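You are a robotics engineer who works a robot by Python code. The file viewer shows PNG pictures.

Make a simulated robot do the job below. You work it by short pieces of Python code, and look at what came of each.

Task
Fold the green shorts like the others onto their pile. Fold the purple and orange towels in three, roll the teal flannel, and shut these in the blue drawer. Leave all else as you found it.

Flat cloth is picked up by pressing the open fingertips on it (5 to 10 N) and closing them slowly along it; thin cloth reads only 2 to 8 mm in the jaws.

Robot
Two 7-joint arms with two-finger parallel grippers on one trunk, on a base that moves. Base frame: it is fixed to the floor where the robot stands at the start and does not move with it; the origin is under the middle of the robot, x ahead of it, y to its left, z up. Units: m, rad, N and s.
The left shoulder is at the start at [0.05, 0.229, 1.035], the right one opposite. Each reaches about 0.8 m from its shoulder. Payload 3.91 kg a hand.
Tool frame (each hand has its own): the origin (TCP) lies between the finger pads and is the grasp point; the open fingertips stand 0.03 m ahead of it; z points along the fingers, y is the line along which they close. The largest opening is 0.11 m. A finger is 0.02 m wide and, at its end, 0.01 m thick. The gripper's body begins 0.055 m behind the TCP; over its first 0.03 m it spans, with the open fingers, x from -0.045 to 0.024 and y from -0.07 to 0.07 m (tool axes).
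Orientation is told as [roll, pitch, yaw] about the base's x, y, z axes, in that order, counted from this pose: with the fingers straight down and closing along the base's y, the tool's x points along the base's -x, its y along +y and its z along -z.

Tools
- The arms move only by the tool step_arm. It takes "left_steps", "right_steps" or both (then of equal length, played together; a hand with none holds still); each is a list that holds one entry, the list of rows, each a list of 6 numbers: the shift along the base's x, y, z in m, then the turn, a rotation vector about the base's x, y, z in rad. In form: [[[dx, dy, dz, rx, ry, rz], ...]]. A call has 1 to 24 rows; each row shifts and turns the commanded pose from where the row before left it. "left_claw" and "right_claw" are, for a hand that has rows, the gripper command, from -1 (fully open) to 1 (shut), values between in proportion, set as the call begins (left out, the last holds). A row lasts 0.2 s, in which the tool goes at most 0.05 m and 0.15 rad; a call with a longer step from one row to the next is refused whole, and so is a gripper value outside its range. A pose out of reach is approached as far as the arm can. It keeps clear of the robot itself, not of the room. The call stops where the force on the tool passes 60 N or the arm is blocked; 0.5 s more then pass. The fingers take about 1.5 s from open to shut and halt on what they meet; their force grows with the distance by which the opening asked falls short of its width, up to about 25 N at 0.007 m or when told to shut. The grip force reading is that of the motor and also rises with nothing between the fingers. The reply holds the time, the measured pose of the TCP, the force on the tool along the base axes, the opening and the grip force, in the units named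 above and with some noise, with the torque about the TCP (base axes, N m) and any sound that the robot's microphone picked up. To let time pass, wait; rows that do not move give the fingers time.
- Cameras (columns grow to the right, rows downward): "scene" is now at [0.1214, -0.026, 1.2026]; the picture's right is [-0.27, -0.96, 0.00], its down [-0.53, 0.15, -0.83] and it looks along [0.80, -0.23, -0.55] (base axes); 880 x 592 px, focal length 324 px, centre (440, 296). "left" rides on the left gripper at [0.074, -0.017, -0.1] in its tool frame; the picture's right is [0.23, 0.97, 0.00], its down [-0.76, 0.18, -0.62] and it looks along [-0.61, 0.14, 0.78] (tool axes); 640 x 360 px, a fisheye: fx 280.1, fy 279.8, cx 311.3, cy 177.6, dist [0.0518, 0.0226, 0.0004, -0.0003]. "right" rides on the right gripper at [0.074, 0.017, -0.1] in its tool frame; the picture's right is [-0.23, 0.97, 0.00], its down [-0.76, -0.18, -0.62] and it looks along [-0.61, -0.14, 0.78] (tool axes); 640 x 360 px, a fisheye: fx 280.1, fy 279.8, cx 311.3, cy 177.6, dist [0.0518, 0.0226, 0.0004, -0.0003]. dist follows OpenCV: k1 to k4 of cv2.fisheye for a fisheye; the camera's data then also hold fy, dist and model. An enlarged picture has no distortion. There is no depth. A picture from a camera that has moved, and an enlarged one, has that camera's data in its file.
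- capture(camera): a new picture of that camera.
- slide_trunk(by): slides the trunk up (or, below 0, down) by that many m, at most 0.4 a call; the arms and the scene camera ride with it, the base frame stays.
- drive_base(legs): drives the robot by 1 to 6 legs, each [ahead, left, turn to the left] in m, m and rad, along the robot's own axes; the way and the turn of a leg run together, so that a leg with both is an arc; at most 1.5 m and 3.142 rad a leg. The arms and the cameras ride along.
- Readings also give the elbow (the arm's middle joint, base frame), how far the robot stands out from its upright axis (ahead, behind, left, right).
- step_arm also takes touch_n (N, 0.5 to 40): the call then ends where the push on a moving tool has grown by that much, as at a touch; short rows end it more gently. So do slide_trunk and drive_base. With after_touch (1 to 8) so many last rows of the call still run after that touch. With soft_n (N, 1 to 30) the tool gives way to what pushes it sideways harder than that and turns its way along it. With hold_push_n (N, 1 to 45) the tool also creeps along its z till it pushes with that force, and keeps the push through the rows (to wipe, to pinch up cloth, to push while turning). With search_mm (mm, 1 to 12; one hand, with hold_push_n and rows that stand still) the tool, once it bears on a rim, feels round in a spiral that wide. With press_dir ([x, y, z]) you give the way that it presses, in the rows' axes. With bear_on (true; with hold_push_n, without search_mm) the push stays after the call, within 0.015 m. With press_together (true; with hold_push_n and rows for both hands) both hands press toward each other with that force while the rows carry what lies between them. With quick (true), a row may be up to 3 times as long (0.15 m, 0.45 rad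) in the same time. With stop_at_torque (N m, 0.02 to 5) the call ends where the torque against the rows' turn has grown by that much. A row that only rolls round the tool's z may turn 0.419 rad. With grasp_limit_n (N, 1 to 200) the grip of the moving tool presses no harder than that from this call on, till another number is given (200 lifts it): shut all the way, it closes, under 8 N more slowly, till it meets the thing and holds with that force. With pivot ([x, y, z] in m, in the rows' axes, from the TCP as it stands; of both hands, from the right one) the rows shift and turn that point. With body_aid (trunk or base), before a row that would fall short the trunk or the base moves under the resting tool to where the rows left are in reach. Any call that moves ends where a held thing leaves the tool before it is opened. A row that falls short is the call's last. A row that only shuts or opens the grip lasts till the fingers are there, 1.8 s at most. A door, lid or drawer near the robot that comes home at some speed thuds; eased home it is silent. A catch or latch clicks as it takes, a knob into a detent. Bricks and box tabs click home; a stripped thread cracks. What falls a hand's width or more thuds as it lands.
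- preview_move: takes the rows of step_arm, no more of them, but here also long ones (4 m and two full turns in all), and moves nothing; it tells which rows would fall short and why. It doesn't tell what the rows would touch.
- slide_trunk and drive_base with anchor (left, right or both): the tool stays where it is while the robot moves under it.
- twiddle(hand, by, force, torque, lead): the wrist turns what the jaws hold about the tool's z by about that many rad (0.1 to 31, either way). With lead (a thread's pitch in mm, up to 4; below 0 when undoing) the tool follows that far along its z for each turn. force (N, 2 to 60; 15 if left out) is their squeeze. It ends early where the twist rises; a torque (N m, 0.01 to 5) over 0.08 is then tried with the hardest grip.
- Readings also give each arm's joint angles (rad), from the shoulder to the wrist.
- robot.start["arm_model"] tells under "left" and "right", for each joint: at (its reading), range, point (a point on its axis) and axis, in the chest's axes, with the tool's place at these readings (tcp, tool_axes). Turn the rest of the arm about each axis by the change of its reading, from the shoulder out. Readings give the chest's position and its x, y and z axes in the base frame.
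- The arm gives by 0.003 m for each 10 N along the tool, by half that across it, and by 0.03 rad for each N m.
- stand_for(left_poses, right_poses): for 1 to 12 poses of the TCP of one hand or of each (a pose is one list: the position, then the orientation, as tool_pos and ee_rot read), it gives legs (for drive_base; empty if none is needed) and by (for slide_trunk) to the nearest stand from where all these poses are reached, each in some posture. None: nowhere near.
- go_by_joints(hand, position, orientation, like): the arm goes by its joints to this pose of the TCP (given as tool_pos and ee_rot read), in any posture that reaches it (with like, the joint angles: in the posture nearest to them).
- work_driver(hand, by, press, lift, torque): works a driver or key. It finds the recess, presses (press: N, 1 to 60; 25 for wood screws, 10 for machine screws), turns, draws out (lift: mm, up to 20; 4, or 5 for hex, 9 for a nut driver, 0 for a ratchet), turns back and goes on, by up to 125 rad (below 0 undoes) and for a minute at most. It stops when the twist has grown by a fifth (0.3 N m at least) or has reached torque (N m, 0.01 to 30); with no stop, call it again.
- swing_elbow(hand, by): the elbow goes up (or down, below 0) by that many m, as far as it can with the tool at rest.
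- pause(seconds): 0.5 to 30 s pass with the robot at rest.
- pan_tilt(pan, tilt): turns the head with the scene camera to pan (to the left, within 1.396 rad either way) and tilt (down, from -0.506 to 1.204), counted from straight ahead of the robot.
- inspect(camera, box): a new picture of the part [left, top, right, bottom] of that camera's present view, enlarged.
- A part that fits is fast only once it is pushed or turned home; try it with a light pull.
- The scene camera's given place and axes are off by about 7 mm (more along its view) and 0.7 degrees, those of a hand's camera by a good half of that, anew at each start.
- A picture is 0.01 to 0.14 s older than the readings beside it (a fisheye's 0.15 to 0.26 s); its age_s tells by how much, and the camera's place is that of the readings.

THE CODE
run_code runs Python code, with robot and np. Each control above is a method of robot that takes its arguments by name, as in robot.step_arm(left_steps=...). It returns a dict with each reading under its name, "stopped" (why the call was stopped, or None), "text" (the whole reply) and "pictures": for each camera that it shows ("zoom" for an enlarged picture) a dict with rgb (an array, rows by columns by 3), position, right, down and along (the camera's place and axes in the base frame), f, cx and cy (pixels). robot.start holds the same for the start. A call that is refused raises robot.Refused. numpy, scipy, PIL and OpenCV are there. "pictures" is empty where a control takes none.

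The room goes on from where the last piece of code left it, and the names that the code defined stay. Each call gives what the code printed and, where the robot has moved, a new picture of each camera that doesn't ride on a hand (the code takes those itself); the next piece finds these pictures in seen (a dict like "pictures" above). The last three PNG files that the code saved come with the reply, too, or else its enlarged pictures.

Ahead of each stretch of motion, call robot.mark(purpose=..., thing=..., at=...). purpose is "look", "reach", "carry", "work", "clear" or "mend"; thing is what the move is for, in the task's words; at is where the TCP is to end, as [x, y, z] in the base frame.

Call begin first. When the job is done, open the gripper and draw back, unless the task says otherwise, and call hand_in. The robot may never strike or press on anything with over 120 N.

Request:
begin()

```text
The code runs in /workdir/runs/start0.
t: 0.0
left_tool_pos: [0.4516, 0.0502, 1.0658]
left_ee_rot: [0.0, -0.004, 0.003]
left_ft_force: [0.0, 0.0, 0.0]
left_moment: [0.0, 0.0, 0.0]
left_finger_gap: 0.1099
left_finger_force: 0.0
left_joint angles: [2.169, 0.311, -1.71, 1.405, -1.019, 1.712, -2.044]
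left_elbow: [0.3, 0.3052, 1.2022]
right_tool_pos: [0.3209, -0.2654, 0.9727]
right_ee_rot: [0.0, -0.007, -0.007]
right_ft_force: [0.0, 0.0, 0.0]
right_moment: [0.0, 0.0, 0.0]
right_finger_gap: 0.1099
right_finger_force: 0.1
right_joint angles: [2.278, 1.201, -1.866, 2.246, -1.154, 1.7, -2.1]
right_elbow: [0.153, -0.5109, 1.115]
trunk travel left (down, up): [-0.255, 0.248]
robot x, y, heading: [-0.0008, -0.0011, -0.002]
stands out: [0.5, 0.3, 0.37, 0.57]
chest position: [0.0001, 0.0, 1.0347]
chest axes: [[1.0, 0.0, 0.0], [0.0, 1.0, 0.0], [0.0, 0.0, 1.0]]
head pan, tilt: [-0.276, 0.585]
at 0 s; pictures: scene
```

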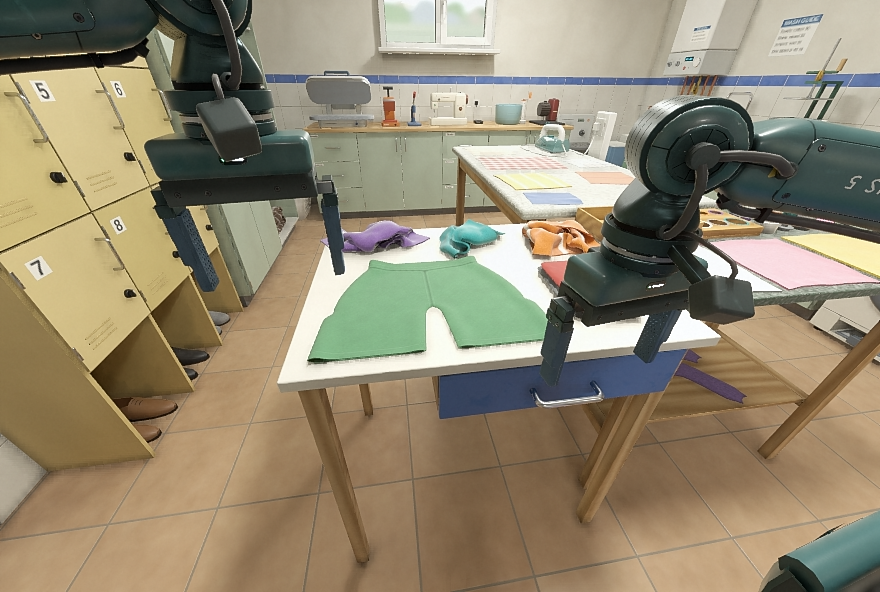

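```python
import numpy as np, cv2
from PIL import Image
print(robot.start.keys())
print({k:v for k,v in robot.start['pictures']['scene'].items() if k!='rgb'})
print(robot.start['arm_model'])
r=robot.inspect(camera='scene',box=[270,190,740,430]); Image.fromarray(r['pictures']['zoom']['rgb']).save('z1.png')
print({k:v for k,v in r['pictures']['zoom'].items() if k!='rgb'})
r=robot.capture(camera='left'); L0=r['pictures']['left']; Image.fromarray(L0['rgb']).save('l.png')
r=robot.capture(camera='right'); R0=r['pictures']['right']; Image.fromarray(R0['rgb']).save('r.png')
print({k:v for k,v in R0.items() if k!='rgb'})
```

```text
dict_keys(['stopped', 'text', 't', 'left_tool_pos', 'left_ee_rot', 'left_ft_force', 'left_moment', 'left_finger_gap', 'left_finger_force', 'left_joint angles', 'left_elbow', 'right_tool_pos', 'right_ee_rot', 'right_ft_force', 'right_moment', 'right_finger_gap', 'right_finger_force', 'right_joint angles', 'right_elbow', 'trunk travel left (down, up)', 'robot x, y, heading', 'stands out', 'chest position', 'chest axes', 'head pan, tilt', 'pictures', 'arm_model'])
{'position': array([ 0.1214, -0.026 ,  1.2026]), 'right': array([-0.272 , -0.9623,  0.    ]), 'down': array([-0.5316,  0.1502, -0.8335]), 'along': array([ 0.8021, -0.2267, -0.5525]), 'f': 324.4, 'cx': 440.0, 'cy': 296.0, 'age_s': 0.108}
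{'left': {'at': [2.16997, 0.31084, -1.7106, 1.40499, -1.02014, 1.71269, -2.04343], 'range': [[-1.15192, 2.96706], [-0.40143, 2.56563], [-2.56563, 2.56563], [0.03491, 2.51327], [-2.86234, 2.86234], [-2.00713, 2.00713], [-3.00197, 3.00197]], 'point': [[0.05, 0.1646, 0.0], [0.05, 0.229, 0.0], [0.1231, 0.2574, 0.0499], [0.3003, 0.3049, 0.1676], [0.3583, 0.2297, 0.1918], [0.4509, 0.0503, 0.221], [0.4511, 0.0502, 0.166]], 'axis': [[0.0, -1.0, 0.0], [-0.564, 0.0, 0.8258], [-0.7862, -0.3058, -0.537], [0.5233, 0.1327, -0.8417], [-0.4539, 0.8794, -0.1435], [0.8884, 0.4591, 0.003], [-0.0036, 0.0005, 1.0]], 'slides': [False, False, False, False, False, False, False], 'tcp': [0.4516, 0.0502, 0.031], 'tool_axes': [[-1.0, -0.0043, -0.0036], [-0.0043, 1.0, -0.0005], [0.0036, -0.0005, -1.0]]}, 'right': {'at': [2.27748, 1.20026, -1.86611, 2.24606, -1.15366, 1.69925, -2.09946], 'range': [[-1.15192, 2.96706], [-0.40143, 2.56563], [-2.56563, 2.56563], [0.03491, 2.51327], [-2.86234, 2.86234], [-2.00713, 2.00713], [-3.00197, 3.00197]], 'point': [[0.05, -0.1646, 0.0], [0.05, -0.229, 0.0], [0.0756, -0.3157, 0.0219], [0.1527, -0.511, 0.08], [0.2163, -0.4394, 0.1009], [0.3193, -0.2653, 0.1279], [0.3197, -0.2653, 0.0729]], 'axis': [[0.0, -1.0, 0.0], [0.6493, 0.0, -0.7605], [0.2754, -0.9321, 0.2351], [-0.4149, 0.1054, 0.9037], [0.5047, 0.8531, 0.1322], [-0.8603, 0.5098, -0.0061], [0.0074, 0.0004, -1.0]], 'slides': [False, False, False, False, False, False, False], 'tcp': [0.3207, -0.2652, -0.0621], 'tool_axes': [[-1.0, 0.0063, -0.0074], [0.0063, 1.0, 0.0005], [0.0074, 0.0004, -1.0]]}}
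{'position': array([ 0.1214, -0.026 ,  1.2026]), 'right': array([-0.272 , -0.9623,  0.    ]), 'down': array([-0.5316,  0.1502, -0.8335]), 'along': array([ 0.8021, -0.2267, -0.5525]), 'f': 607.4, 'cx': 318.3, 'cy': 269.8, 'age_s': 0.108}
{'position': array([ 0.2461, -0.2472,  1.072 ]), 'right': array([0.233 , 0.9725, 0.0024]), 'down': array([ 0.7562, -0.1828,  0.6283]), 'along': array([ 0.6114, -0.1446, -0.7779]), 'f': 280.1, 'cx': 311.3, 'cy': 177.6, 'fy': 279.8, 'dist': array([ 0.0518,  0.0226,  0.0004, -0.0003]), 'model': 'fisheye', 'age_s': 0.17}
at 0 s; pictures: z1.png, l.png, r.png
```

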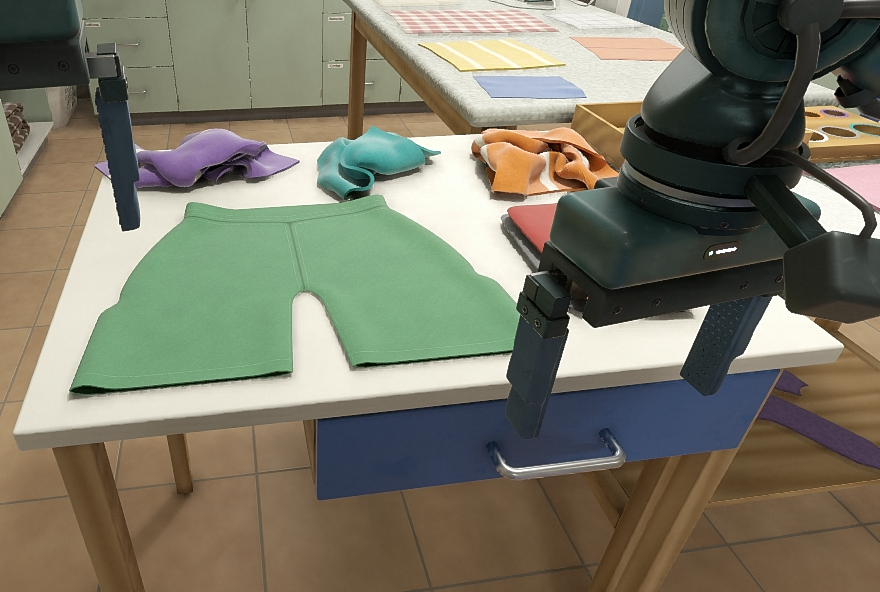

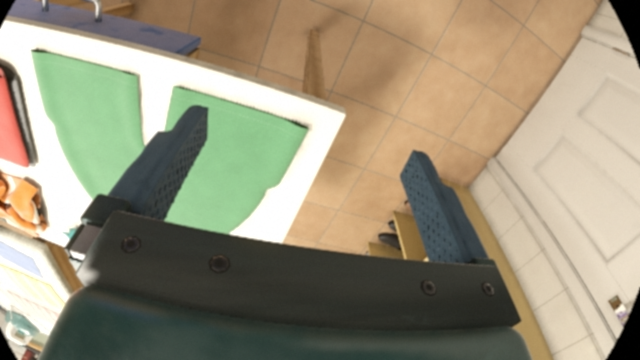

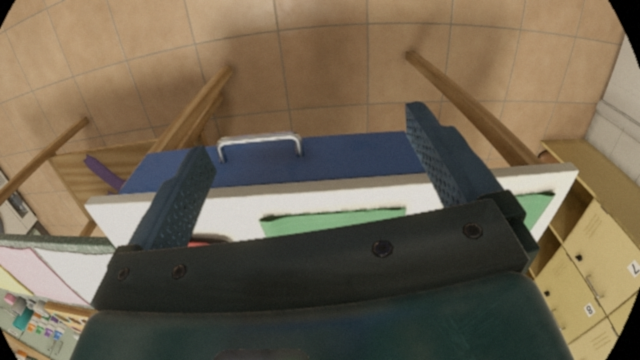

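```python
S0=robot.start['pictures']['scene']
def ray(p,u,v):
    if p.get('model')=='fisheye':
        K=np.array([[p['f'],0,p['cx']],[0,p['fy'],p['cy']],[0,0,1.]])
        xd=(u-p['cx'])/p['f']; yd=(v-p['cy'])/p['fy']; td=np.hypot(xd,yd); k=p['dist']; th=td
        for _ in range(20):
            f=th*(1+k[0]*th**2+k[1]*th**4+k[2]*th**6+k[3]*th**8)-td
            df=1+3*k[0]*th**2+5*k[1]*th**4+7*k[2]*th**6+9*k[3]*th**8
            th-=f/df
        s=np.sin(th)/max(td,1e-9)
        d=xd*s*p['right']+yd*s*p['down']+np.cos(th)*p['along']
    else:
        d=(u-p['cx'])/p['f']*p['right']+(v-p['cy'])/p['f']*p['down']+p['along']
    return np.array(p['position'],float),d/np.linalg.norm(d)
def proj(p,X):
    X=np.asarray(X,float); d=X-p['position']
    x=d@p['right'];y=d@p['down'];z=d@p['along']
    if p.get('model')=='fisheye':
        r=np.hypot(x,y); th=np.arctan2(r,z); k=p['dist']
        td=th*(1+k[0]*th**2+k[1]*th**4+k[2]*th**6+k[3]*th**8)
        s=td/np.maximum(r,1e-9)
        return np.stack([p['cx']+p['f']*x*s,p['cy']+p['fy']*y*s],-1)
    return np.stack([p['cx']+p['f']*x/z,p['cy']+p['f']*y/z],-1)
def onz(p,u,v,z):
    o,d=ray(p,u,v); return o+d*(z-o[2])/d[2]
def tri(*obs):
    A=np.zeros((3,3));b=np.zeros(3);rs=[]
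    for p,u,v in obs:
        o,d=ray(p,u,v); M=np.eye(3)-np.outer(d,d);A+=M;b+=M@o;rs.append((o,M))
    X=np.linalg.solve(A,b)
    return X,[float(np.linalg.norm(M@(X-o))) for o,M in rs]
def crop(p,box,s=4,name='c.png'):
    im=Image.fromarray(p['rgb']).crop(box); im=im.resize((im.width*s,im.height*s),Image.BICUBIC); im.save(name)
np.set_printoptions(precision=4,suppress=True)
print(tri((S0,278,382),(L0,345,113),(R0,578,171)))
print(tri((S0,720,337),(R0,86,204)))
print(tri((S0,308,360),(L0,308,128),(R0,553,194)))
print(tri((S0,425,350),(L0,175,87),(R0,405,209)))
print(tri((S0,458,347),(L0,138,75),(R0,261,221)))
crop(L0,(0,0,360,200),3,'a.png');crop(R0,(60,100,600,280),2,'b.png')
r=robot.inspect(camera='scene',box=[510,200,660,300]); Image.fromarray(r['pictures']['zoom']['rgb']).save('z1.png')
```

```text
(array([0.5385, 0.1222, 0.8014]), [0.005323052756788238, 0.0036737211888642957, 0.006058090217497716])
(array([ 0.3834, -0.5719,  0.8616]), [0.00415039706638, 0.004150397066380055])
(array([0.5711, 0.0762, 0.8077]), [0.006315762704157921, 0.003815653242912604, 0.005901120998794345])
(array([ 0.5849, -0.1503,  0.7539]), [0.023520946314066035, 0.01616514941043456, 0.022800435086983525])
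(array([ 0.542 , -0.2612,  0.7812]), [0.07748925200151242, 0.05290567763304629, 0.1283514604941441])
at 0 s; pictures: a.png, b.png, z1.png
```

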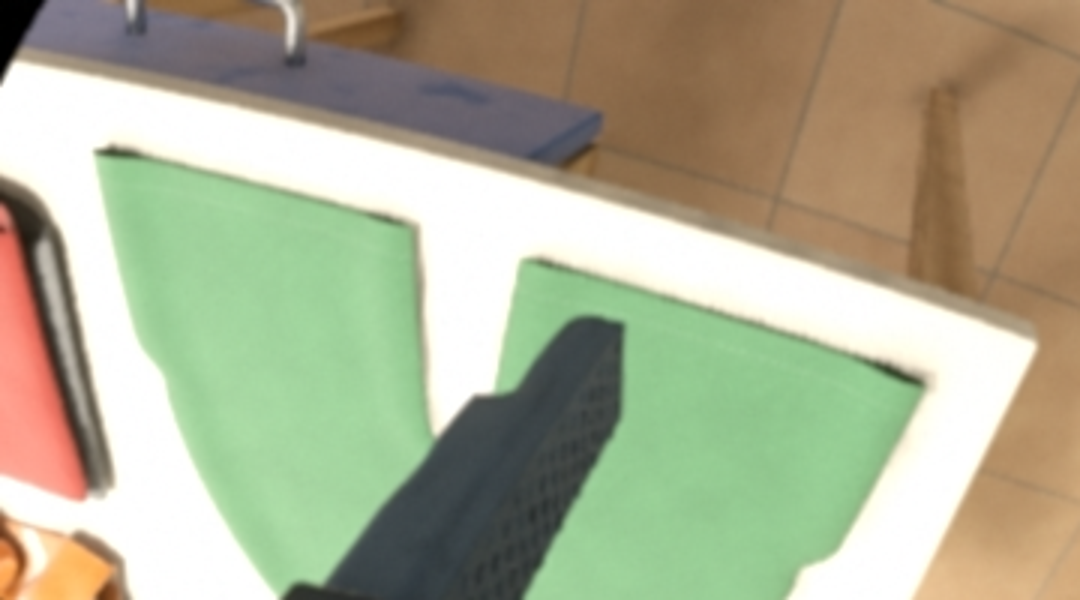

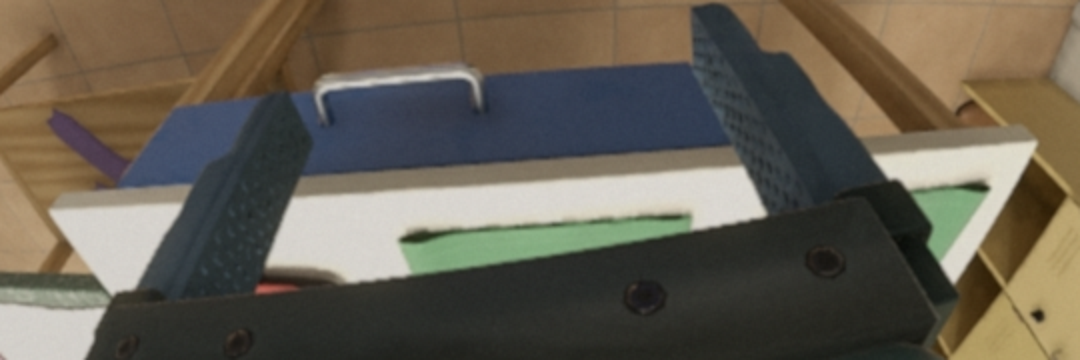

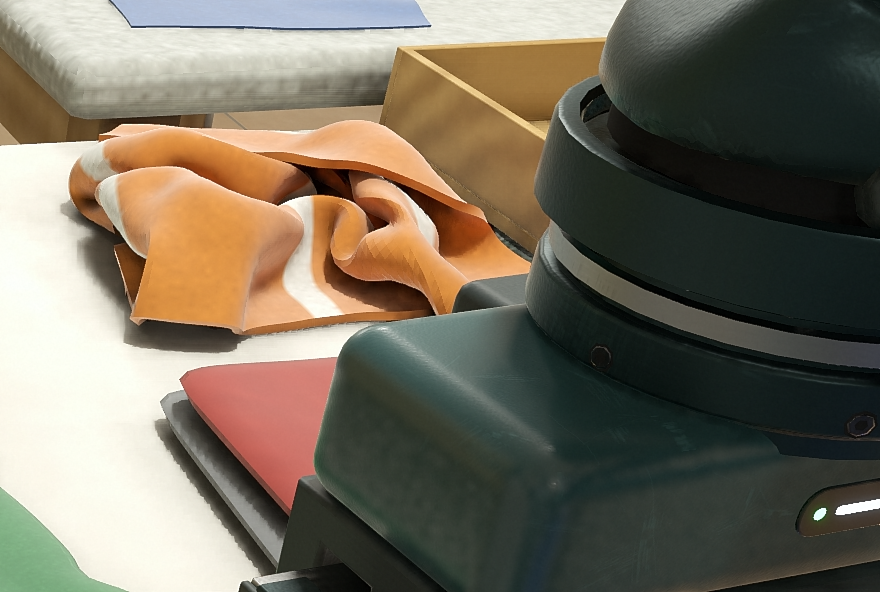

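```python
ZT=0.80
def ortho(p,x0,x1,y0,y1,z=None,res=0.001,name='o.png',grid=0.05):
    z=ZT if z is None else z
    xs=np.arange(x1,x0,-res); ys=np.arange(y1,y0,-res)
    X,Y=np.meshgrid(xs,ys,indexing='ij'); P=np.stack([X,Y,np.full_like(X,z)],-1)
    uv=proj(p,P).astype(np.float32)
    im=cv2.remap(np.ascontiguousarray(p['rgb']),uv[...,0],uv[...,1],cv2.INTER_CUBIC)
    raw=im.copy()
    if grid:
        ov=im.copy()
        for x in np.arange(np.ceil(x0/grid)*grid,x1,grid):
            r=int(round((x1-x)/res)); cv2.line(ov,(0,r),(im.shape[1],r),(0,0,0),1)
        for y in np.arange(np.ceil(y0/grid)*grid,y1,grid):
            c=int(round((y1-y)/res)); cv2.line(ov,(c,0),(c,im.shape[0]),(0,0,0),1)
        im=cv2.addWeighted(im,0.75,ov,0.25,0)
        for x in np.arange(np.ceil(x0/grid)*grid,x1,grid):
            r=int(round((x1-x)/res)); cv2.putText(im,'%.2f'%x,(2,r-2),0,0.4,(255,0,0),1)
        for y in np.arange(np.ceil(y0/grid)*grid,y1,grid):
            c=int(round((y1-y)/res)); cv2.putText(im,'%.2f'%y,(c-16,12),0,0.36,(255,0,0),1)
    if name: Image.fromarray(im).save(name)
    return raw
ortho(S0,0.45,1.3,-0.9,0.2,res=0.001,name='o.png');
for q in [(278,382),(720,337),(335,229),(522,224),(308,360),(425,350),(458,347),(370,261),(474,256),(432,307)]:
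    print(q,onz(S0,*q,ZT))
```

```text
(278, 382) [0.5363 0.1269 0.8   ]
(720, 337) [ 0.4275 -0.6614  0.8   ]
(335, 229) [1.1798 0.0309 0.8   ]
(522, 224) [ 1.054  -0.5773  0.8   ]
(308, 360) [0.5751 0.0832 0.8   ]
(425, 350) [ 0.5444 -0.1176  0.8   ]
(458, 347) [ 0.5357 -0.1771  0.8   ]
(370, 261) [ 0.9205 -0.0567  0.8   ]
(474, 256) [ 0.8726 -0.3358  0.8   ]
(432, 307) [ 0.6696 -0.1632  0.8   ]
at 0 s; pictures: o.png
```

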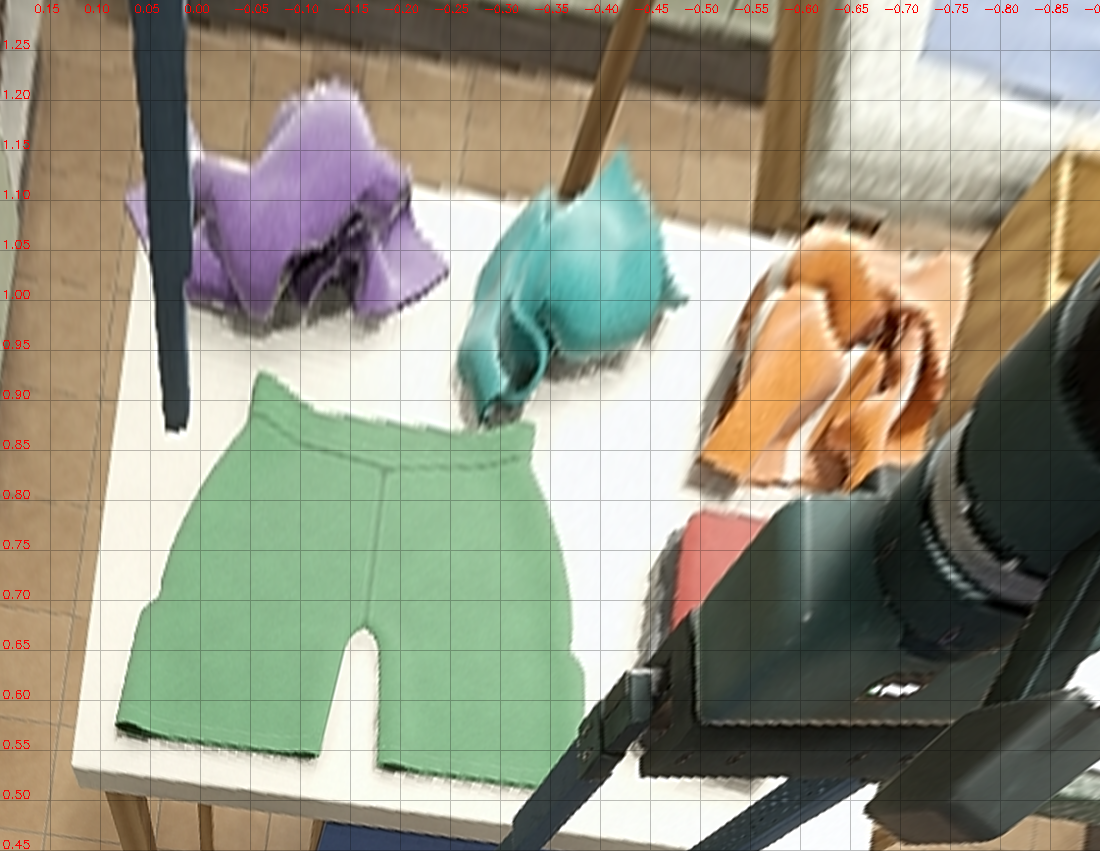

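```python
from scipy.spatial.transform import Rotation as Rot, Slerp
R0m=np.diag([-1.,1,-1])
ST={'r':robot.start}
def upd(r):
    if 'left_tool_pos' in r: ST['r']=r
    return r
def pos(h): return np.array(ST['r'][h+'_tool_pos'],float)
def rot(h): return Rot.from_euler('xyz',ST['r'][h+'_ee_rot'])
def show(r=None):
    r=r or ST['r']
    for h in ('left','right'):
        print(h,'tab',W2T(r[h+'_tool_pos']),'rot',np.array(r[h+'_ee_rot']),'F',r[h+'_ft_force'],'gap',r[h+'_finger_gap'],r[h+'_finger_force'])
    print('stopped',r['stopped'],'t',r['t'])
TH=-0.137; C0=np.array([0.5363,0.1269,0])
def RT(): return Rot.from_euler('z',TH)
def T2W(p): return RT().apply(np.asarray(p,float))+C0
def W2T(p): return RT().inv().apply(np.asarray(p,float)-C0)
def rows_between(p0,r0,p1,r1,n):
    dv=(np.asarray(p1)-p0)/n; dr=(r1*r0.inv()).as_rotvec()/n
    return [list(map(float,np.r_[dv,dr])) for _ in range(n)]
robot.mark(purpose='look',thing='green shorts and their pile',at=[0.36,0.30,0.99])
lr=rows_between(pos('left'),rot('left'),[0.34,0.32,0.99],rot('left'),8)
rr=rows_between(pos('right'),rot('right'),[0.32,-0.35,0.99],rot('right'),8)
r=upd(robot.step_arm(left_steps=[lr],right_steps=[rr])); print(r['text'])
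r=upd(robot.slide_trunk(by=0.15))
tgt=T2W([-0.31,-0.36,0]); print(tgt)
# arc leg: displacement given along the robot's own axes, so take the mid heading
d=Rot.from_euler('z',-TH/2).apply(tgt)
r=upd(robot.drive_base(legs=[[float(d[0]),float(d[1]),TH]])); print(r['text'])
r=upd(robot.pan_tilt(pan=0.0,tilt=0.9)); print(r['text'])
```

```text
t: 2.2
left_tool_pos: [0.3401, 0.3197, 0.9899]
left_ee_rot: [-0.004, 0.0, 0.002]
left_ft_force: [0.2, 0.2, -0.1]
left_moment: [-0.02, 0.03, 0.0]
left_finger_gap: 0.1099
left_finger_force: 0.2
left_joint angles: [2.204, 1.297, -1.763, 2.105, -1.203, 1.84, -2.297]
left_elbow: [0.135, 0.5223, 1.0929]
right_tool_pos: [0.3196, -0.3502, 0.99]
right_ee_rot: [0.0, -0.007, -0.009]
right_ft_force: [0.1, 0.0, 0.0]
right_moment: [0.01, 0.02, 0.0]
right_finger_gap: 0.1099
right_finger_force: 0.1
right_joint angles: [2.3, 1.415, -1.824, 2.14, -1.22, 1.897, -2.367]
right_elbow: [0.1031, -0.5321, 1.076]
left joints allow a turn about the tool's z of: [0.698, -5.236]
right joints allow a turn about the tool's z of: [5.411, -0.524]
trunk travel left (down, up): [-0.255, 0.248]
robot x, y, heading: [-0.0008, -0.0011, -0.002]
stands out: [0.39, 0.3, 0.59, 0.6]
chest position: [0.0001, 0.0, 1.0348]
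chest axes: [[1.0, 0.0, 0.0], [0.0, 1.0, 0.0], [0.0, 0.0, 1.0]]
head pan, tilt: [-0.276, 0.585]
[ 0.18   -0.1874  0.    ]
t: 7.0
left_tool_pos: [0.562, 0.0865, 1.1398]
left_ee_rot: [-0.002, 0.0, -0.135]
left_ft_force: [-0.3, 0.4, 0.2]
left_moment: [-0.05, -0.03, 0.0]
left_finger_gap: 0.1099
left_finger_force: 0.1
left_joint angles: [2.225, 1.295, -1.791, 2.107, -1.204, 1.831, -2.299]
left_elbow: [0.3861, 0.3151, 1.2449]
right_tool_pos: [0.4496, -0.574, 1.1405]
right_ee_rot: [-0.002, -0.007, -0.145]
right_ft_force: [0.0, 0.0, 0.0]
right_moment: [0.01, 0.01, 0.0]
right_finger_gap: 0.1099
right_finger_force: 0.0
right_joint angles: [2.318, 1.417, -1.843, 2.142, -1.22, 1.894, -2.367]
right_elbow: [0.2098, -0.7261, 1.2271]
trunk travel left (down, up): [-0.406, 0.097]
robot x, y, heading: [0.1791, -0.188, -0.138]
stands out: [0.39, 0.3, 0.59, 0.6]
chest position: [0.1812, -0.1835, 1.186]
chest axes: [[0.9906, -0.1368, 0.0009], [0.1368, 0.9906, -0.0007], [-0.0008, 0.0008, 1.0]]
head pan, tilt: [-0.276, 0.585]
t: 8.2
left_tool_pos: [0.5631, 0.0855, 1.1399]
left_ee_rot: [-0.002, 0.0, -0.135]
left_ft_force: [-0.1, 0.1, 0.1]
left_moment: [-0.01, -0.01, 0.0]
left_finger_gap: 0.1099
left_finger_force: 0.0
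left_joint angles: [2.225, 1.297, -1.791, 2.107, -1.204, 1.831, -2.299]
left_elbow: [0.387, 0.3138, 1.2451]
right_tool_pos: [0.4509, -0.5752, 1.14]
right_ee_rot: [-0.002, -0.007, -0.145]
right_ft_force: [-0.1, -0.1, -0.1]
right_moment: [0.03, -0.02, 0.0]
right_finger_gap: 0.1099
right_finger_force: 0.1
right_joint angles: [2.318, 1.417, -1.843, 2.142, -1.222, 1.894, -2.367]
right_elbow: [0.2109, -0.726, 1.2269]
trunk travel left (down, up): [-0.406, 0.097]
robot x, y, heading: [0.1794, -0.1884, -0.138]
stands out: [0.39, 0.3, 0.59, 0.6]
chest position: [0.1822, -0.1846, 1.186]
chest axes: [[0.9906, -0.1369, 0.0], [0.1369, 0.9906, 0.0], [0.0, 0.0, 1.0]]
head pan, tilt: [-0.002, 0.901]
at 8 s; pictures: scene
```

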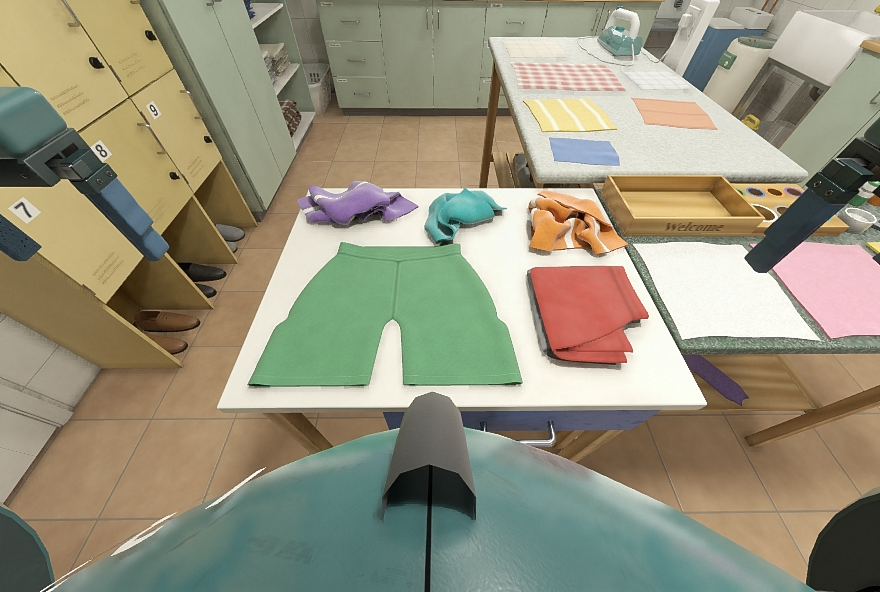

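```python
S1=seen['scene']; print({k:v for k,v in S1.items() if k!='rgb'})
def zoom(box,name=None,cam='scene'):
    p=robot.inspect(camera=cam,box=[int(b) for b in box])['pictures']['zoom']
    if name: Image.fromarray(p['rgb']).save(name)
    return p
def orthoT(p,u0,u1,v0,v1,z=None,res=0.001,name='o.png',grid=0.05):
    z=ZT if z is None else z
    us=np.arange(u1,u0,-res); vs=np.arange(v1,v0,-res)
    U,V=np.meshgrid(us,vs,indexing='ij'); P=T2W(np.stack([U,V,np.full_like(U,z)],-1).reshape(-1,3)).reshape(U.shape+(3,))
    uv=proj(p,P).astype(np.float32)
    im=cv2.remap(np.ascontiguousarray(p['rgb']),uv[...,0],uv[...,1],cv2.INTER_CUBIC)
    raw=im.copy()
    if grid:
        ov=im.copy()
        gu=np.arange(np.ceil(u0/grid)*grid,u1,grid); gv=np.arange(np.ceil(v0/grid)*grid,v1,grid)
        for x in gu:
            r=int(round((u1-x)/res)); cv2.line(ov,(0,r),(im.shape[1],r),(0,0,0),1)
        for y in gv:
            c=int(round((v1-y)/res)); cv2.line(ov,(c,0),(c,im.shape[0]),(0,0,0),1)
        im=cv2.addWeighted(im,0.78,ov,0.22,0)
        for x in gu:
            r=int(round((u1-x)/res)); cv2.putText(im,'%.2f'%x,(2,r-2),0,0.4,(0,0,255),1)
        for y in gv:
            c=int(round((v1-y)/res)); cv2.putText(im,'%.2f'%y,(c-16,12),0,0.36,(0,0,255),1)
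    if name: Image.fromarray(im).save(name)
    return raw
Zp=zoom([510,250,670,375],'z1.png')
Zall=zoom([205,160,720,420])
orthoT(Zall,-0.05,0.72,-0.86,0.06,name='o.png');
Zb=zoom([285,170,520,260],'z2.png')
for q in [(218,407),(706,404),(308,188),(596,188)]: print(q,W2T(onz(S1,*q,ZT)))
print(tri((S0,278,382),(S1,218,407)),tri((S0,720,337),(S1,706,404)),tri((S0,308,360),(S1,248,385)),tri((S0,370,261),(S1,341,242)))
```

```text
{'position': array([ 0.2911, -0.1997,  1.3259]), 'right': array([-0.1383, -0.9904,  0.    ]), 'down': array([-0.7763,  0.1084, -0.621 ]), 'along': array([ 0.615 , -0.0859, -0.7838]), 'f': 324.4, 'cx': 440.0, 'cy': 296.0, 'age_s': 0.107}
(218, 407) [-0.0115  0.0039  0.8   ]
(706, 404) [-0.0079 -0.7927  0.8   ]
(308, 188) [0.6061 0.0124 0.8   ]
(596, 188) [ 0.6047 -0.7967  0.8   ]
(array([0.5168, 0.1199, 0.8192]), [0.0002951614474819511, 0.00029516144748200783]) (array([ 0.4189, -0.6471,  0.8102]), [0.0016542163781298313, 0.0016542163781298562]) (array([0.5427, 0.0757, 0.8291]), [0.00047161704512641863, 0.0004716170451264218]) (array([ 0.8677, -0.0545,  0.8268]), [0.00025221453436392866, 0.0002522145343639788])
at 8 s; pictures: z1.png, o.png, z2.png
```

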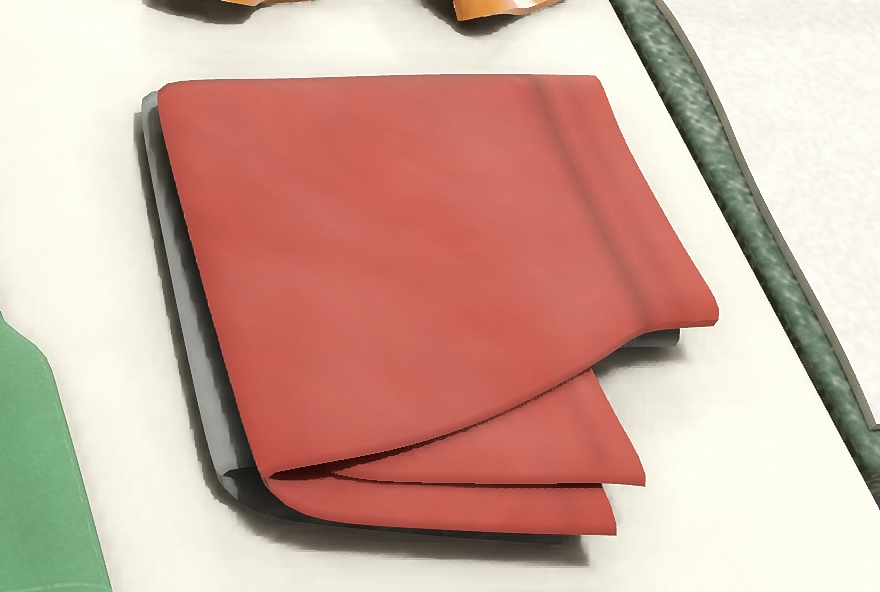

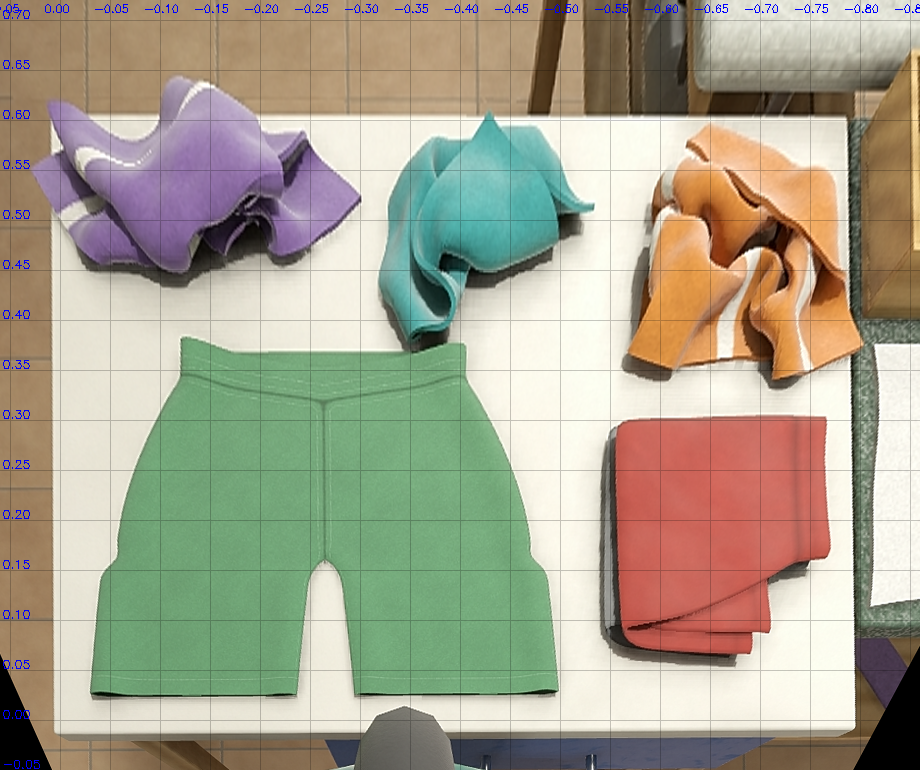

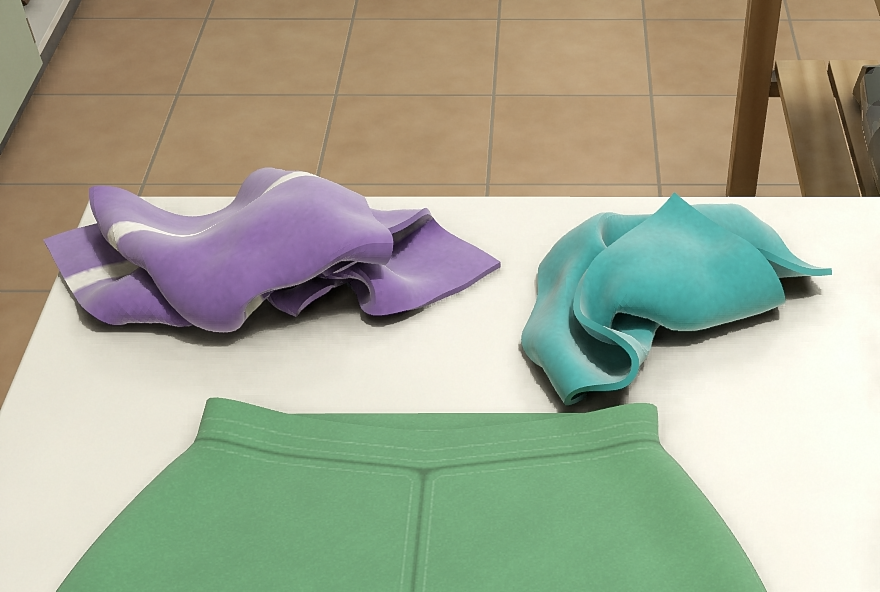

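```python
AM=robot.start['arm_model']
def fk(h,q):
    m=AM[h]; R=np.eye(3); t=np.zeros(3); pts=[]
    for i in range(7):
        a=np.array(m['axis'][i]); a=a/np.linalg.norm(a); p=np.array(m['point'][i])
        pts.append(R@p+t)
        Ri=Rot.from_rotvec(a*(q[i]-m['at'][i])).as_matrix()
        t=R@(p-Ri@p)+t; R=R@Ri
    return R@np.array(m['tcp'])+t, R@np.array(m['tool_axes']).T, np.array(pts)
r=ST['r']
for h in ('left','right'):
    p,R,pts=fk(h,r[h+'_joint angles']); A=np.array(r['chest axes']).T
    print(A@p+r['chest position'],r[h+'_tool_pos'],A@pts[3]+r['chest position'],r[h+'_elbow'])
    print((A@R).round(3),(rot(h).as_matrix()@R0m).round(3))
for z in (0.805,0.815,0.825):
    print(z,[W2T(onz(S1,*q,z))[:2] for q in [(218,407),(706,404),(308,188),(596,188),(248,385),(522,383),(341,242),(460,244),(392,320)]])
def Rt(yaw=0,pitch=0,roll=0):
    # orientation in the table frame: roll about u, then pitch about v, then yaw
    return RT()*Rot.from_euler('xyz',[roll,pitch,yaw])
def pose6(p,R): return [float(x) for x in np.r_[T2W(p),R.as_euler('xyz')]]
print(robot.stand_for(left_poses=[pose6([0.06,-0.46,0.84],Rt()),pose6([0.06,-0.07,0.85],Rt())],right_poses=[pose6([0.30,-0.38,0.84],Rt()),pose6([0.30,-0.15,0.85],Rt())]))
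zoom([235,230,535,400],'z1.png');
```

```text
[0.5632 0.0859 1.1394] [0.5631, 0.0855, 1.1399] [0.3865 0.3143 1.245 ] [0.387, 0.3138, 1.2451]
[[-0.991  0.134 -0.001]
 [ 0.134  0.991 -0.002]
 [ 0.    -0.002 -1.   ]] [[-0.991  0.135 -0.   ]
 [ 0.135  0.991 -0.002]
 [ 0.    -0.002 -1.   ]]
[ 0.4509 -0.5754  1.1405] [0.4509, -0.5752, 1.14] [ 0.2108 -0.726   1.2272] [0.2109, -0.726, 1.2269]
[[-0.989  0.145  0.008]
 [ 0.145  0.989 -0.004]
 [-0.009 -0.002 -1.   ]] [[-0.989  0.145  0.007]
 [ 0.144  0.99  -0.003]
 [-0.007 -0.002 -1.   ]]
0.805 [array([-0.0132,  0.0004]), array([-0.0097, -0.7886]), array([0.5984, 0.0089]), array([ 0.597 , -0.7925]), array([ 0.0239, -0.0343]), array([ 0.0266, -0.496 ]), array([ 0.3774, -0.1244]), array([ 0.37 , -0.405]), array([ 0.1553, -0.2648])]
0.815 [array([-0.0168, -0.0064]), array([-0.0133, -0.7803]), array([0.5831, 0.0019]), array([ 0.5818, -0.7842]), array([ 0.0196, -0.0405]), array([ 0.0223, -0.4933]), array([ 0.3663, -0.1289]), array([ 0.3591, -0.404 ]), array([ 0.1485, -0.2665])]
0.825 [array([-0.0203, -0.0133]), array([-0.017, -0.772]), array([ 0.5679, -0.0052]), array([ 0.5665, -0.7758]), array([ 0.0153, -0.0467]), array([ 0.018 , -0.4906]), array([ 0.3553, -0.1333]), array([ 0.3482, -0.4031]), array([ 0.1417, -0.2683])]
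{'stopped': None, 'text': 'legs: None\nby: None', 'legs': None, 'by': None, 'pictures': {}}
at 8 s; pictures: scene, z1.png
```

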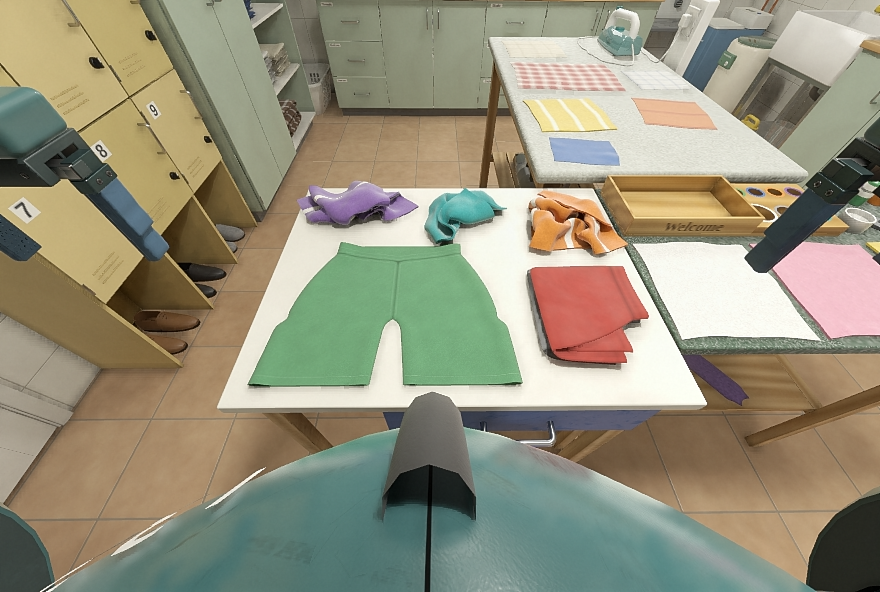

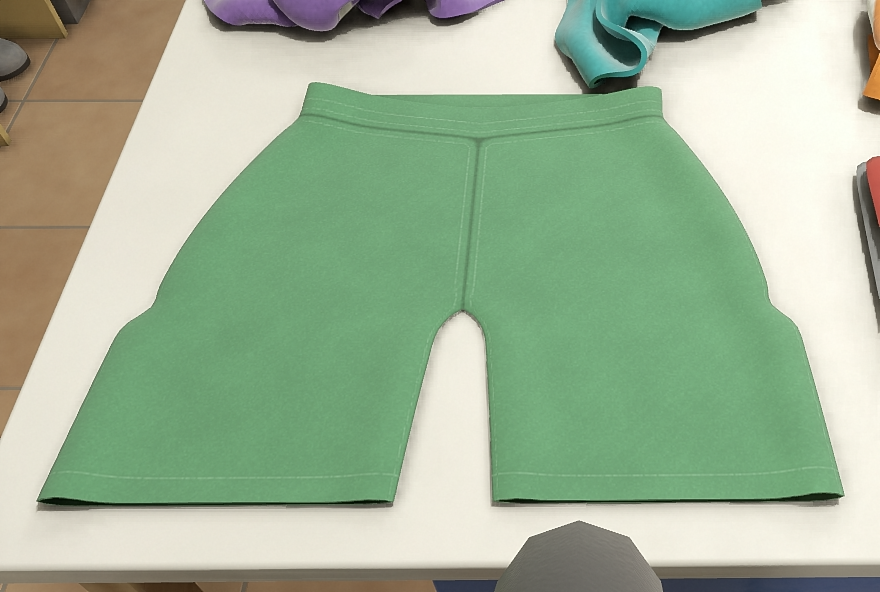

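```python
def _rod(a,t):
    K=np.array([[0,-a[2],a[1]],[a[2],0,-a[0]],[-a[1],a[0],0]]); return np.eye(3)+np.sin(t)*K+(1-np.cos(t))*K@K
MM={h:dict(ax=np.array(AM[h]['axis'])/np.linalg.norm(AM[h]['axis'],axis=1)[:,None],pt=np.array(AM[h]['point']),at=np.array(AM[h]['at']),rg=np.array(AM[h]['range']),tcp=np.array(AM[h]['tcp']),ta=np.array(AM[h]['tool_axes']).T) for h in ('left','right')}
def fk2(h,q):
    m=MM[h]; R=np.eye(3); t=np.zeros(3); pts=np.zeros((7,3)); ax=np.zeros((7,3))
    for i in range(7):
        pts[i]=R@m['pt'][i]+t; ax[i]=R@m['ax'][i]
        Ri=_rod(m['ax'][i],q[i]-m['at'][i]); t=R@(m['pt'][i]-Ri@m['pt'][i])+t; R=R@Ri
    return R@m['tcp']+t,R@m['ta'],pts,ax
def ik(h,p,Rm,q,it=40):
    q=np.array(q,float); rg=MM[h]['rg']
    for _ in range(it):
        c,R,pts,ax=fk2(h,q)
        e=np.r_[p-c,0.3*Rot.from_matrix(Rm@R.T).as_rotvec()]
        if np.linalg.norm(e)<3e-4: break
        J=np.vstack([np.cross(ax,c-pts).T,0.3*ax.T])
        w=np.ones(7)
        for k in range(3):
            Jw=J*w; dq=w*(Jw.T@np.linalg.solve(Jw@Jw.T+1e-4*np.eye(6),e))
            bad=((q+dq<rg[:,0]+0.04)&(dq<0))|((q+dq>rg[:,1]-0.04)&(dq>0))
            if not (bad&(w>0.01)).any(): break
            w[bad]=0.001
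        s=min(1,0.3/np.abs(dq).max()); q=np.clip(q+s*dq,rg[:,0]+0.03,rg[:,1]-0.03)
    return q,np.linalg.norm(e)
def segd(a,b,c,d):
    s=np.linspace(0,1,12)[:,None]; P=a+(b-a)*s; Q=c+(d-c)*s
    return np.linalg.norm(P[:,None]-Q[None],axis=-1).min()
def caps(h,q):
    c,R,pts,ax=fk2(h,q); z=R[:,2]
    return [(pts[1],pts[3],0.06),(pts[3],pts[5],0.05),(pts[5],c-0.09*z,0.05),(c-0.075*z-0.05*R[:,1],c-0.075*z+0.05*R[:,1],0.04),(c-0.1*z+0.074*R[:,0],c-0.1*z,0.03),(c-0.05*z,c+0.02*z,0.025)]
def clear(ql,qr):
    return min(segd(a,b,c,d)-r1-r2 for a,b,r1 in caps('left',ql) for c,d,r2 in caps('right',qr))
def simpath(base,L,Rr,q0=None,n=4):
    # base=(u,v,heading,chest z) in the table frame; L,Rr lists of (p_table,Rot world)
    B=RT()*Rot.from_euler('z',base[2]); o=T2W([base[0],base[1],base[3]])
    q={h:np.array((q0 or {}).get(h,ST['r'][h+'_joint angles'])) for h in ('left','right')}; out=[]
    for k in range(max(len(L or []),len(Rr or []))):
        er={}
        for h,P in (('left',L),('right',Rr)):
            er[h]=0
            if not P: continue
            p=B.inv().apply(T2W(P[k][0])-o); Rm=(B.inv()*P[k][1]).as_matrix()@R0m
            c,Rc,_,_=fk2(h,q[h]); dr=Rot.from_matrix(Rm@Rc.T).as_rotvec()
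            for j in range(1,n+1):
                q[h],er[h]=ik(h,c+(p-c)*j/n,Rot.from_rotvec(dr*j/n).as_matrix()@Rc,q[h])
        out.append((er['left'],er['right'],clear(q['left'],q['right']),q['left'].copy(),q['right'].copy()))
    return out
for base in [(-0.27,-0.42,0.49,1.186),(-0.27,-0.40,0.6,1.186),(-0.27,-0.36,0.6,1.186),(-0.27,-0.36,0.45,1.186),(-0.27,-0.40,0.75,1.186),(-0.27,-0.40,0.6,1.12)]:
    L=[([0.05,-0.46,0.84],Rt()),([0.05,-0.27,0.95],Rt()),([0.05,-0.07,0.85],Rt())]
    Rr=[([0.31,-0.385,0.84],Rt()),([0.31,-0.27,0.92],Rt()),([0.31,-0.15,0.85],Rt())]
    print(base)
    for o in simpath(base,L,Rr): print('  ',np.round(o[:3],3),o[3].round(2),o[4].round(2))
```

```text
(-0.27, -0.42, 0.49, 1.186)
   [0.    0.    0.102] [ 1.27 -0.36 -1.85  1.4  -1.83  1.36 -1.8 ] [ 1.56  0.62 -2.09  1.34 -1.45  1.06 -1.96]
   [0.    0.    0.107] [ 1.52  0.23 -1.67  1.87 -1.65  1.48 -1.98] [ 1.64  0.32 -1.99  1.07 -1.32  1.26 -1.95]
   [0.    0.022 0.109] [ 1.39  0.66 -1.8   1.72 -1.77  1.26 -2.53] [ 1.37 -0.21 -1.95  0.22 -1.29  1.26 -2.22]
(-0.27, -0.4, 0.6, 1.186)
   [0.098 0.    0.136] [ 1.24 -0.15 -1.84  1.66 -1.91  1.18 -1.86] [ 1.61  0.85 -2.14  1.51 -1.5   1.03 -1.91]
   [0.    0.    0.107] [ 1.53  0.05 -1.68  1.76 -1.63  1.47 -2.03] [ 1.69  0.57 -2.03  1.31 -1.36  1.22 -1.86]
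   [0.   0.   0.12] [ 1.4   0.47 -1.82  1.63 -1.75  1.26 -2.53] [ 1.43  0.07 -1.97  0.55 -1.29  1.24 -2.08]
(-0.27, -0.36, 0.6, 1.186)
   [0.105 0.    0.135] [ 1.22 -0.24 -1.85  1.59 -1.91  1.17 -1.83] [ 1.63  0.96 -2.17  1.58 -1.53  1.02 -1.95]
   [0.    0.    0.107] [ 1.52 -0.06 -1.67  1.71 -1.64  1.48 -1.96] [ 1.72  0.69 -2.06  1.43 -1.39  1.2  -1.86]
   [0.   0.   0.12] [ 1.4   0.4  -1.82  1.67 -1.77  1.28 -2.42] [ 1.49  0.25 -2.01  0.86 -1.32  1.17 -1.97]
(-0.27, -0.36, 0.45, 1.186)
   [0.098 0.    0.126] [ 1.25 -0.13 -1.83  1.65 -1.91  1.17 -1.74] [ 1.58  0.72 -2.11  1.42 -1.47  1.05 -2.02]
   [0.    0.    0.107] [ 1.53  0.1  -1.68  1.84 -1.64  1.47 -1.84] [ 1.67  0.45 -2.01  1.24 -1.35  1.23 -1.96]
   [0.   0.   0.12] [ 1.41  0.6  -1.85  1.82 -1.8   1.25 -2.32] [ 1.4  -0.09 -1.96  0.41 -1.29  1.26 -2.2 ]
(-0.27, -0.4, 0.75, 1.186)
   [0.105 0.    0.145] [ 1.22 -0.25 -1.86  1.61 -1.91  1.17 -1.95] [ 1.67  1.1  -2.22  1.65 -1.57  1.01 -1.85]
   [0.    0.    0.107] [ 1.52 -0.11 -1.67  1.63 -1.63  1.48 -2.14] [ 1.76  0.82 -2.1   1.5  -1.4   1.19 -1.78]
   [0.   0.   0.12] [ 1.39  0.26 -1.79  1.46 -1.72  1.29 -2.64] [ 1.5   0.38 -2.03  0.92 -1.31  1.15 -1.89]
(-0.27, -0.4, 0.6, 1.12)
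   [0.106 0.    0.133] [ 1.47 -0.12 -1.77  1.76 -1.67  1.2  -1.85] [ 1.74  0.91 -2.11  1.6  -1.47  1.17 -1.91]
   [0.    0.    0.107] [ 1.71  0.05 -1.63  1.77 -1.44  1.49 -2.04] [ 1.81  0.6  -1.99  1.34 -1.31  1.34 -1.87]
   [0.   0.   0.12] [ 1.55  0.49 -1.8   1.71 -1.62  1.34 -2.52] [ 1.57  0.14 -1.96  0.72 -1.27  1.31 -2.  ]
at 8 s; pictures: none, as the robot has not moved
```

```python
def ik(h,p,Rm,q,it=60):
    q=np.array(q,float); rg=MM[h]['rg']; lo=rg[:,0]+0.03; hi=rg[:,1]-0.03
    for _ in range(it):
        c,R,pts,ax=fk2(h,q)
        e=np.r_[p-c,0.3*Rot.from_matrix(Rm@R.T).as_rotvec()]
        if np.linalg.norm(e)<3e-4: break
        J=np.vstack([np.cross(ax,c-pts).T,0.3*ax.T])
        m=np.minimum(q-lo,hi-q); g=J.T@e; toward=((q-lo<hi-q)&(g<0))|((q-lo>=hi-q)&(g>0))
        w=np.where(toward,np.clip(m/0.25,0.02,1),1.0)
        Jw=J*w; dq=w*(Jw.T@np.linalg.solve(Jw@Jw.T+(2e-4+0.05*e@e)*np.eye(6),e))
        s=min(1,0.15/np.abs(dq).max()); q=np.clip(q+s*dq,lo,hi)
    return q,np.linalg.norm(e)
def rep(out):
    for o in out: print('  ',np.round(o[:3],3),o[3].round(2),o[4].round(2))
    return {'left':out[-1][3],'right':out[-1][4]}
for zc in (1.186,1.13):
  for b0,dv in [((-0.29,-0.50,0.55),0.14),((-0.29,-0.52,0.62),0.14)]:
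    print(b0,zc)
    q=rep(simpath(b0+(zc,),[([0.05,-0.46,0.84],Rt()),([0.05,-0.36,0.96],Rt())],[([0.315,-0.385,0.84],Rt()),([0.315,-0.335,0.905],Rt())],n=8))
    rep(simpath((b0[0],b0[1]+dv,b0[2],zc),[([0.05,-0.22,0.96],Rt()),([0.05,-0.08,0.86],Rt(roll=-0.3))],[([0.315,-0.195,0.905],Rt()),([0.315,-0.16,0.86],Rt())],q0=q,n=8))
```

```text
(-0.29, -0.5, 0.55) 1.186
   [0.    0.    0.109] [ 1.47 -0.26 -1.99  1.46 -1.63  1.17 -1.93] [ 1.5   0.45 -2.03  1.05 -1.37  1.12 -2.03]
   [0.    0.    0.117] [ 1.71  0.07 -1.83  1.73 -1.46  1.31 -2.07] [ 1.59  0.33 -1.98  0.94 -1.31  1.26 -2.03]
   [0.    0.    0.117] [ 1.71  0.07 -1.83  1.73 -1.46  1.31 -2.07] [ 1.59  0.33 -1.98  0.94 -1.31  1.26 -2.03]
   [0.    0.    0.129] [ 1.45  0.49 -1.86  1.59 -1.41  1.07 -2.67] [ 1.46  0.15 -1.97  0.63 -1.3   1.24 -2.13]
(-0.29, -0.52, 0.62) 1.186
   [0.    0.    0.116] [ 1.46 -0.28 -1.98  1.44 -1.63  1.18 -2.01] [ 1.51  0.51 -2.04  1.08 -1.37  1.11 -1.98]
   [0.    0.    0.118] [ 1.7   0.05 -1.82  1.68 -1.46  1.32 -2.16] [ 1.59  0.39 -1.99  0.97 -1.31  1.25 -1.99]
   [0.    0.    0.118] [ 1.7   0.05 -1.82  1.68 -1.46  1.32 -2.16] [ 1.59  0.39 -1.99  0.97 -1.31  1.25 -1.99]
   [0.    0.    0.129] [ 1.43  0.41 -1.83  1.48 -1.38  1.12 -2.77] [ 1.47  0.21 -1.97  0.67 -1.3   1.23 -2.08]
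(-0.29, -0.5, 0.55) 1.13
   [0.    0.    0.103] [ 1.61 -0.24 -1.92  1.54 -1.52  1.22 -1.92] [ 1.61  0.49 -2.01  1.14 -1.35  1.2  -2.  ]
   [0.    0.    0.118] [ 1.82  0.09 -1.75  1.73 -1.35  1.38 -2.09] [ 1.69  0.36 -1.96  0.99 -1.28  1.34 -2.01]
   [0.    0.    0.118] [ 1.82  0.09 -1.75  1.73 -1.35  1.38 -2.09] [ 1.69  0.36 -1.96  0.99 -1.28  1.34 -2.01]
   [0.    0.    0.129] [ 1.54  0.52 -1.81  1.66 -1.35  1.16 -2.63] [ 1.57  0.2  -1.96  0.76 -1.28  1.31 -2.07]
(-0.29, -0.52, 0.62) 1.13
   [0.    0.    0.111] [ 1.6  -0.26 -1.92  1.52 -1.52  1.22 -2.  ] [ 1.62  0.55 -2.03  1.17 -1.35  1.2  -1.95]
   [0.    0.    0.118] [ 1.81  0.06 -1.75  1.68 -1.35  1.39 -2.18] [ 1.7   0.42 -1.97  1.02 -1.28  1.34 -1.97]
   [0.    0.    0.118] [ 1.81  0.06 -1.75  1.68 -1.35  1.39 -2.18] [ 1.7   0.42 -1.97  1.02 -1.28  1.34 -1.97]
   [0.    0.    0.129] [ 1.53  0.45 -1.79  1.55 -1.33  1.2  -2.73] [ 1.58  0.26 -1.97  0.79 -1.28  1.3  -2.03]
at 8 s; pictures: none, as the robot has not moved
```

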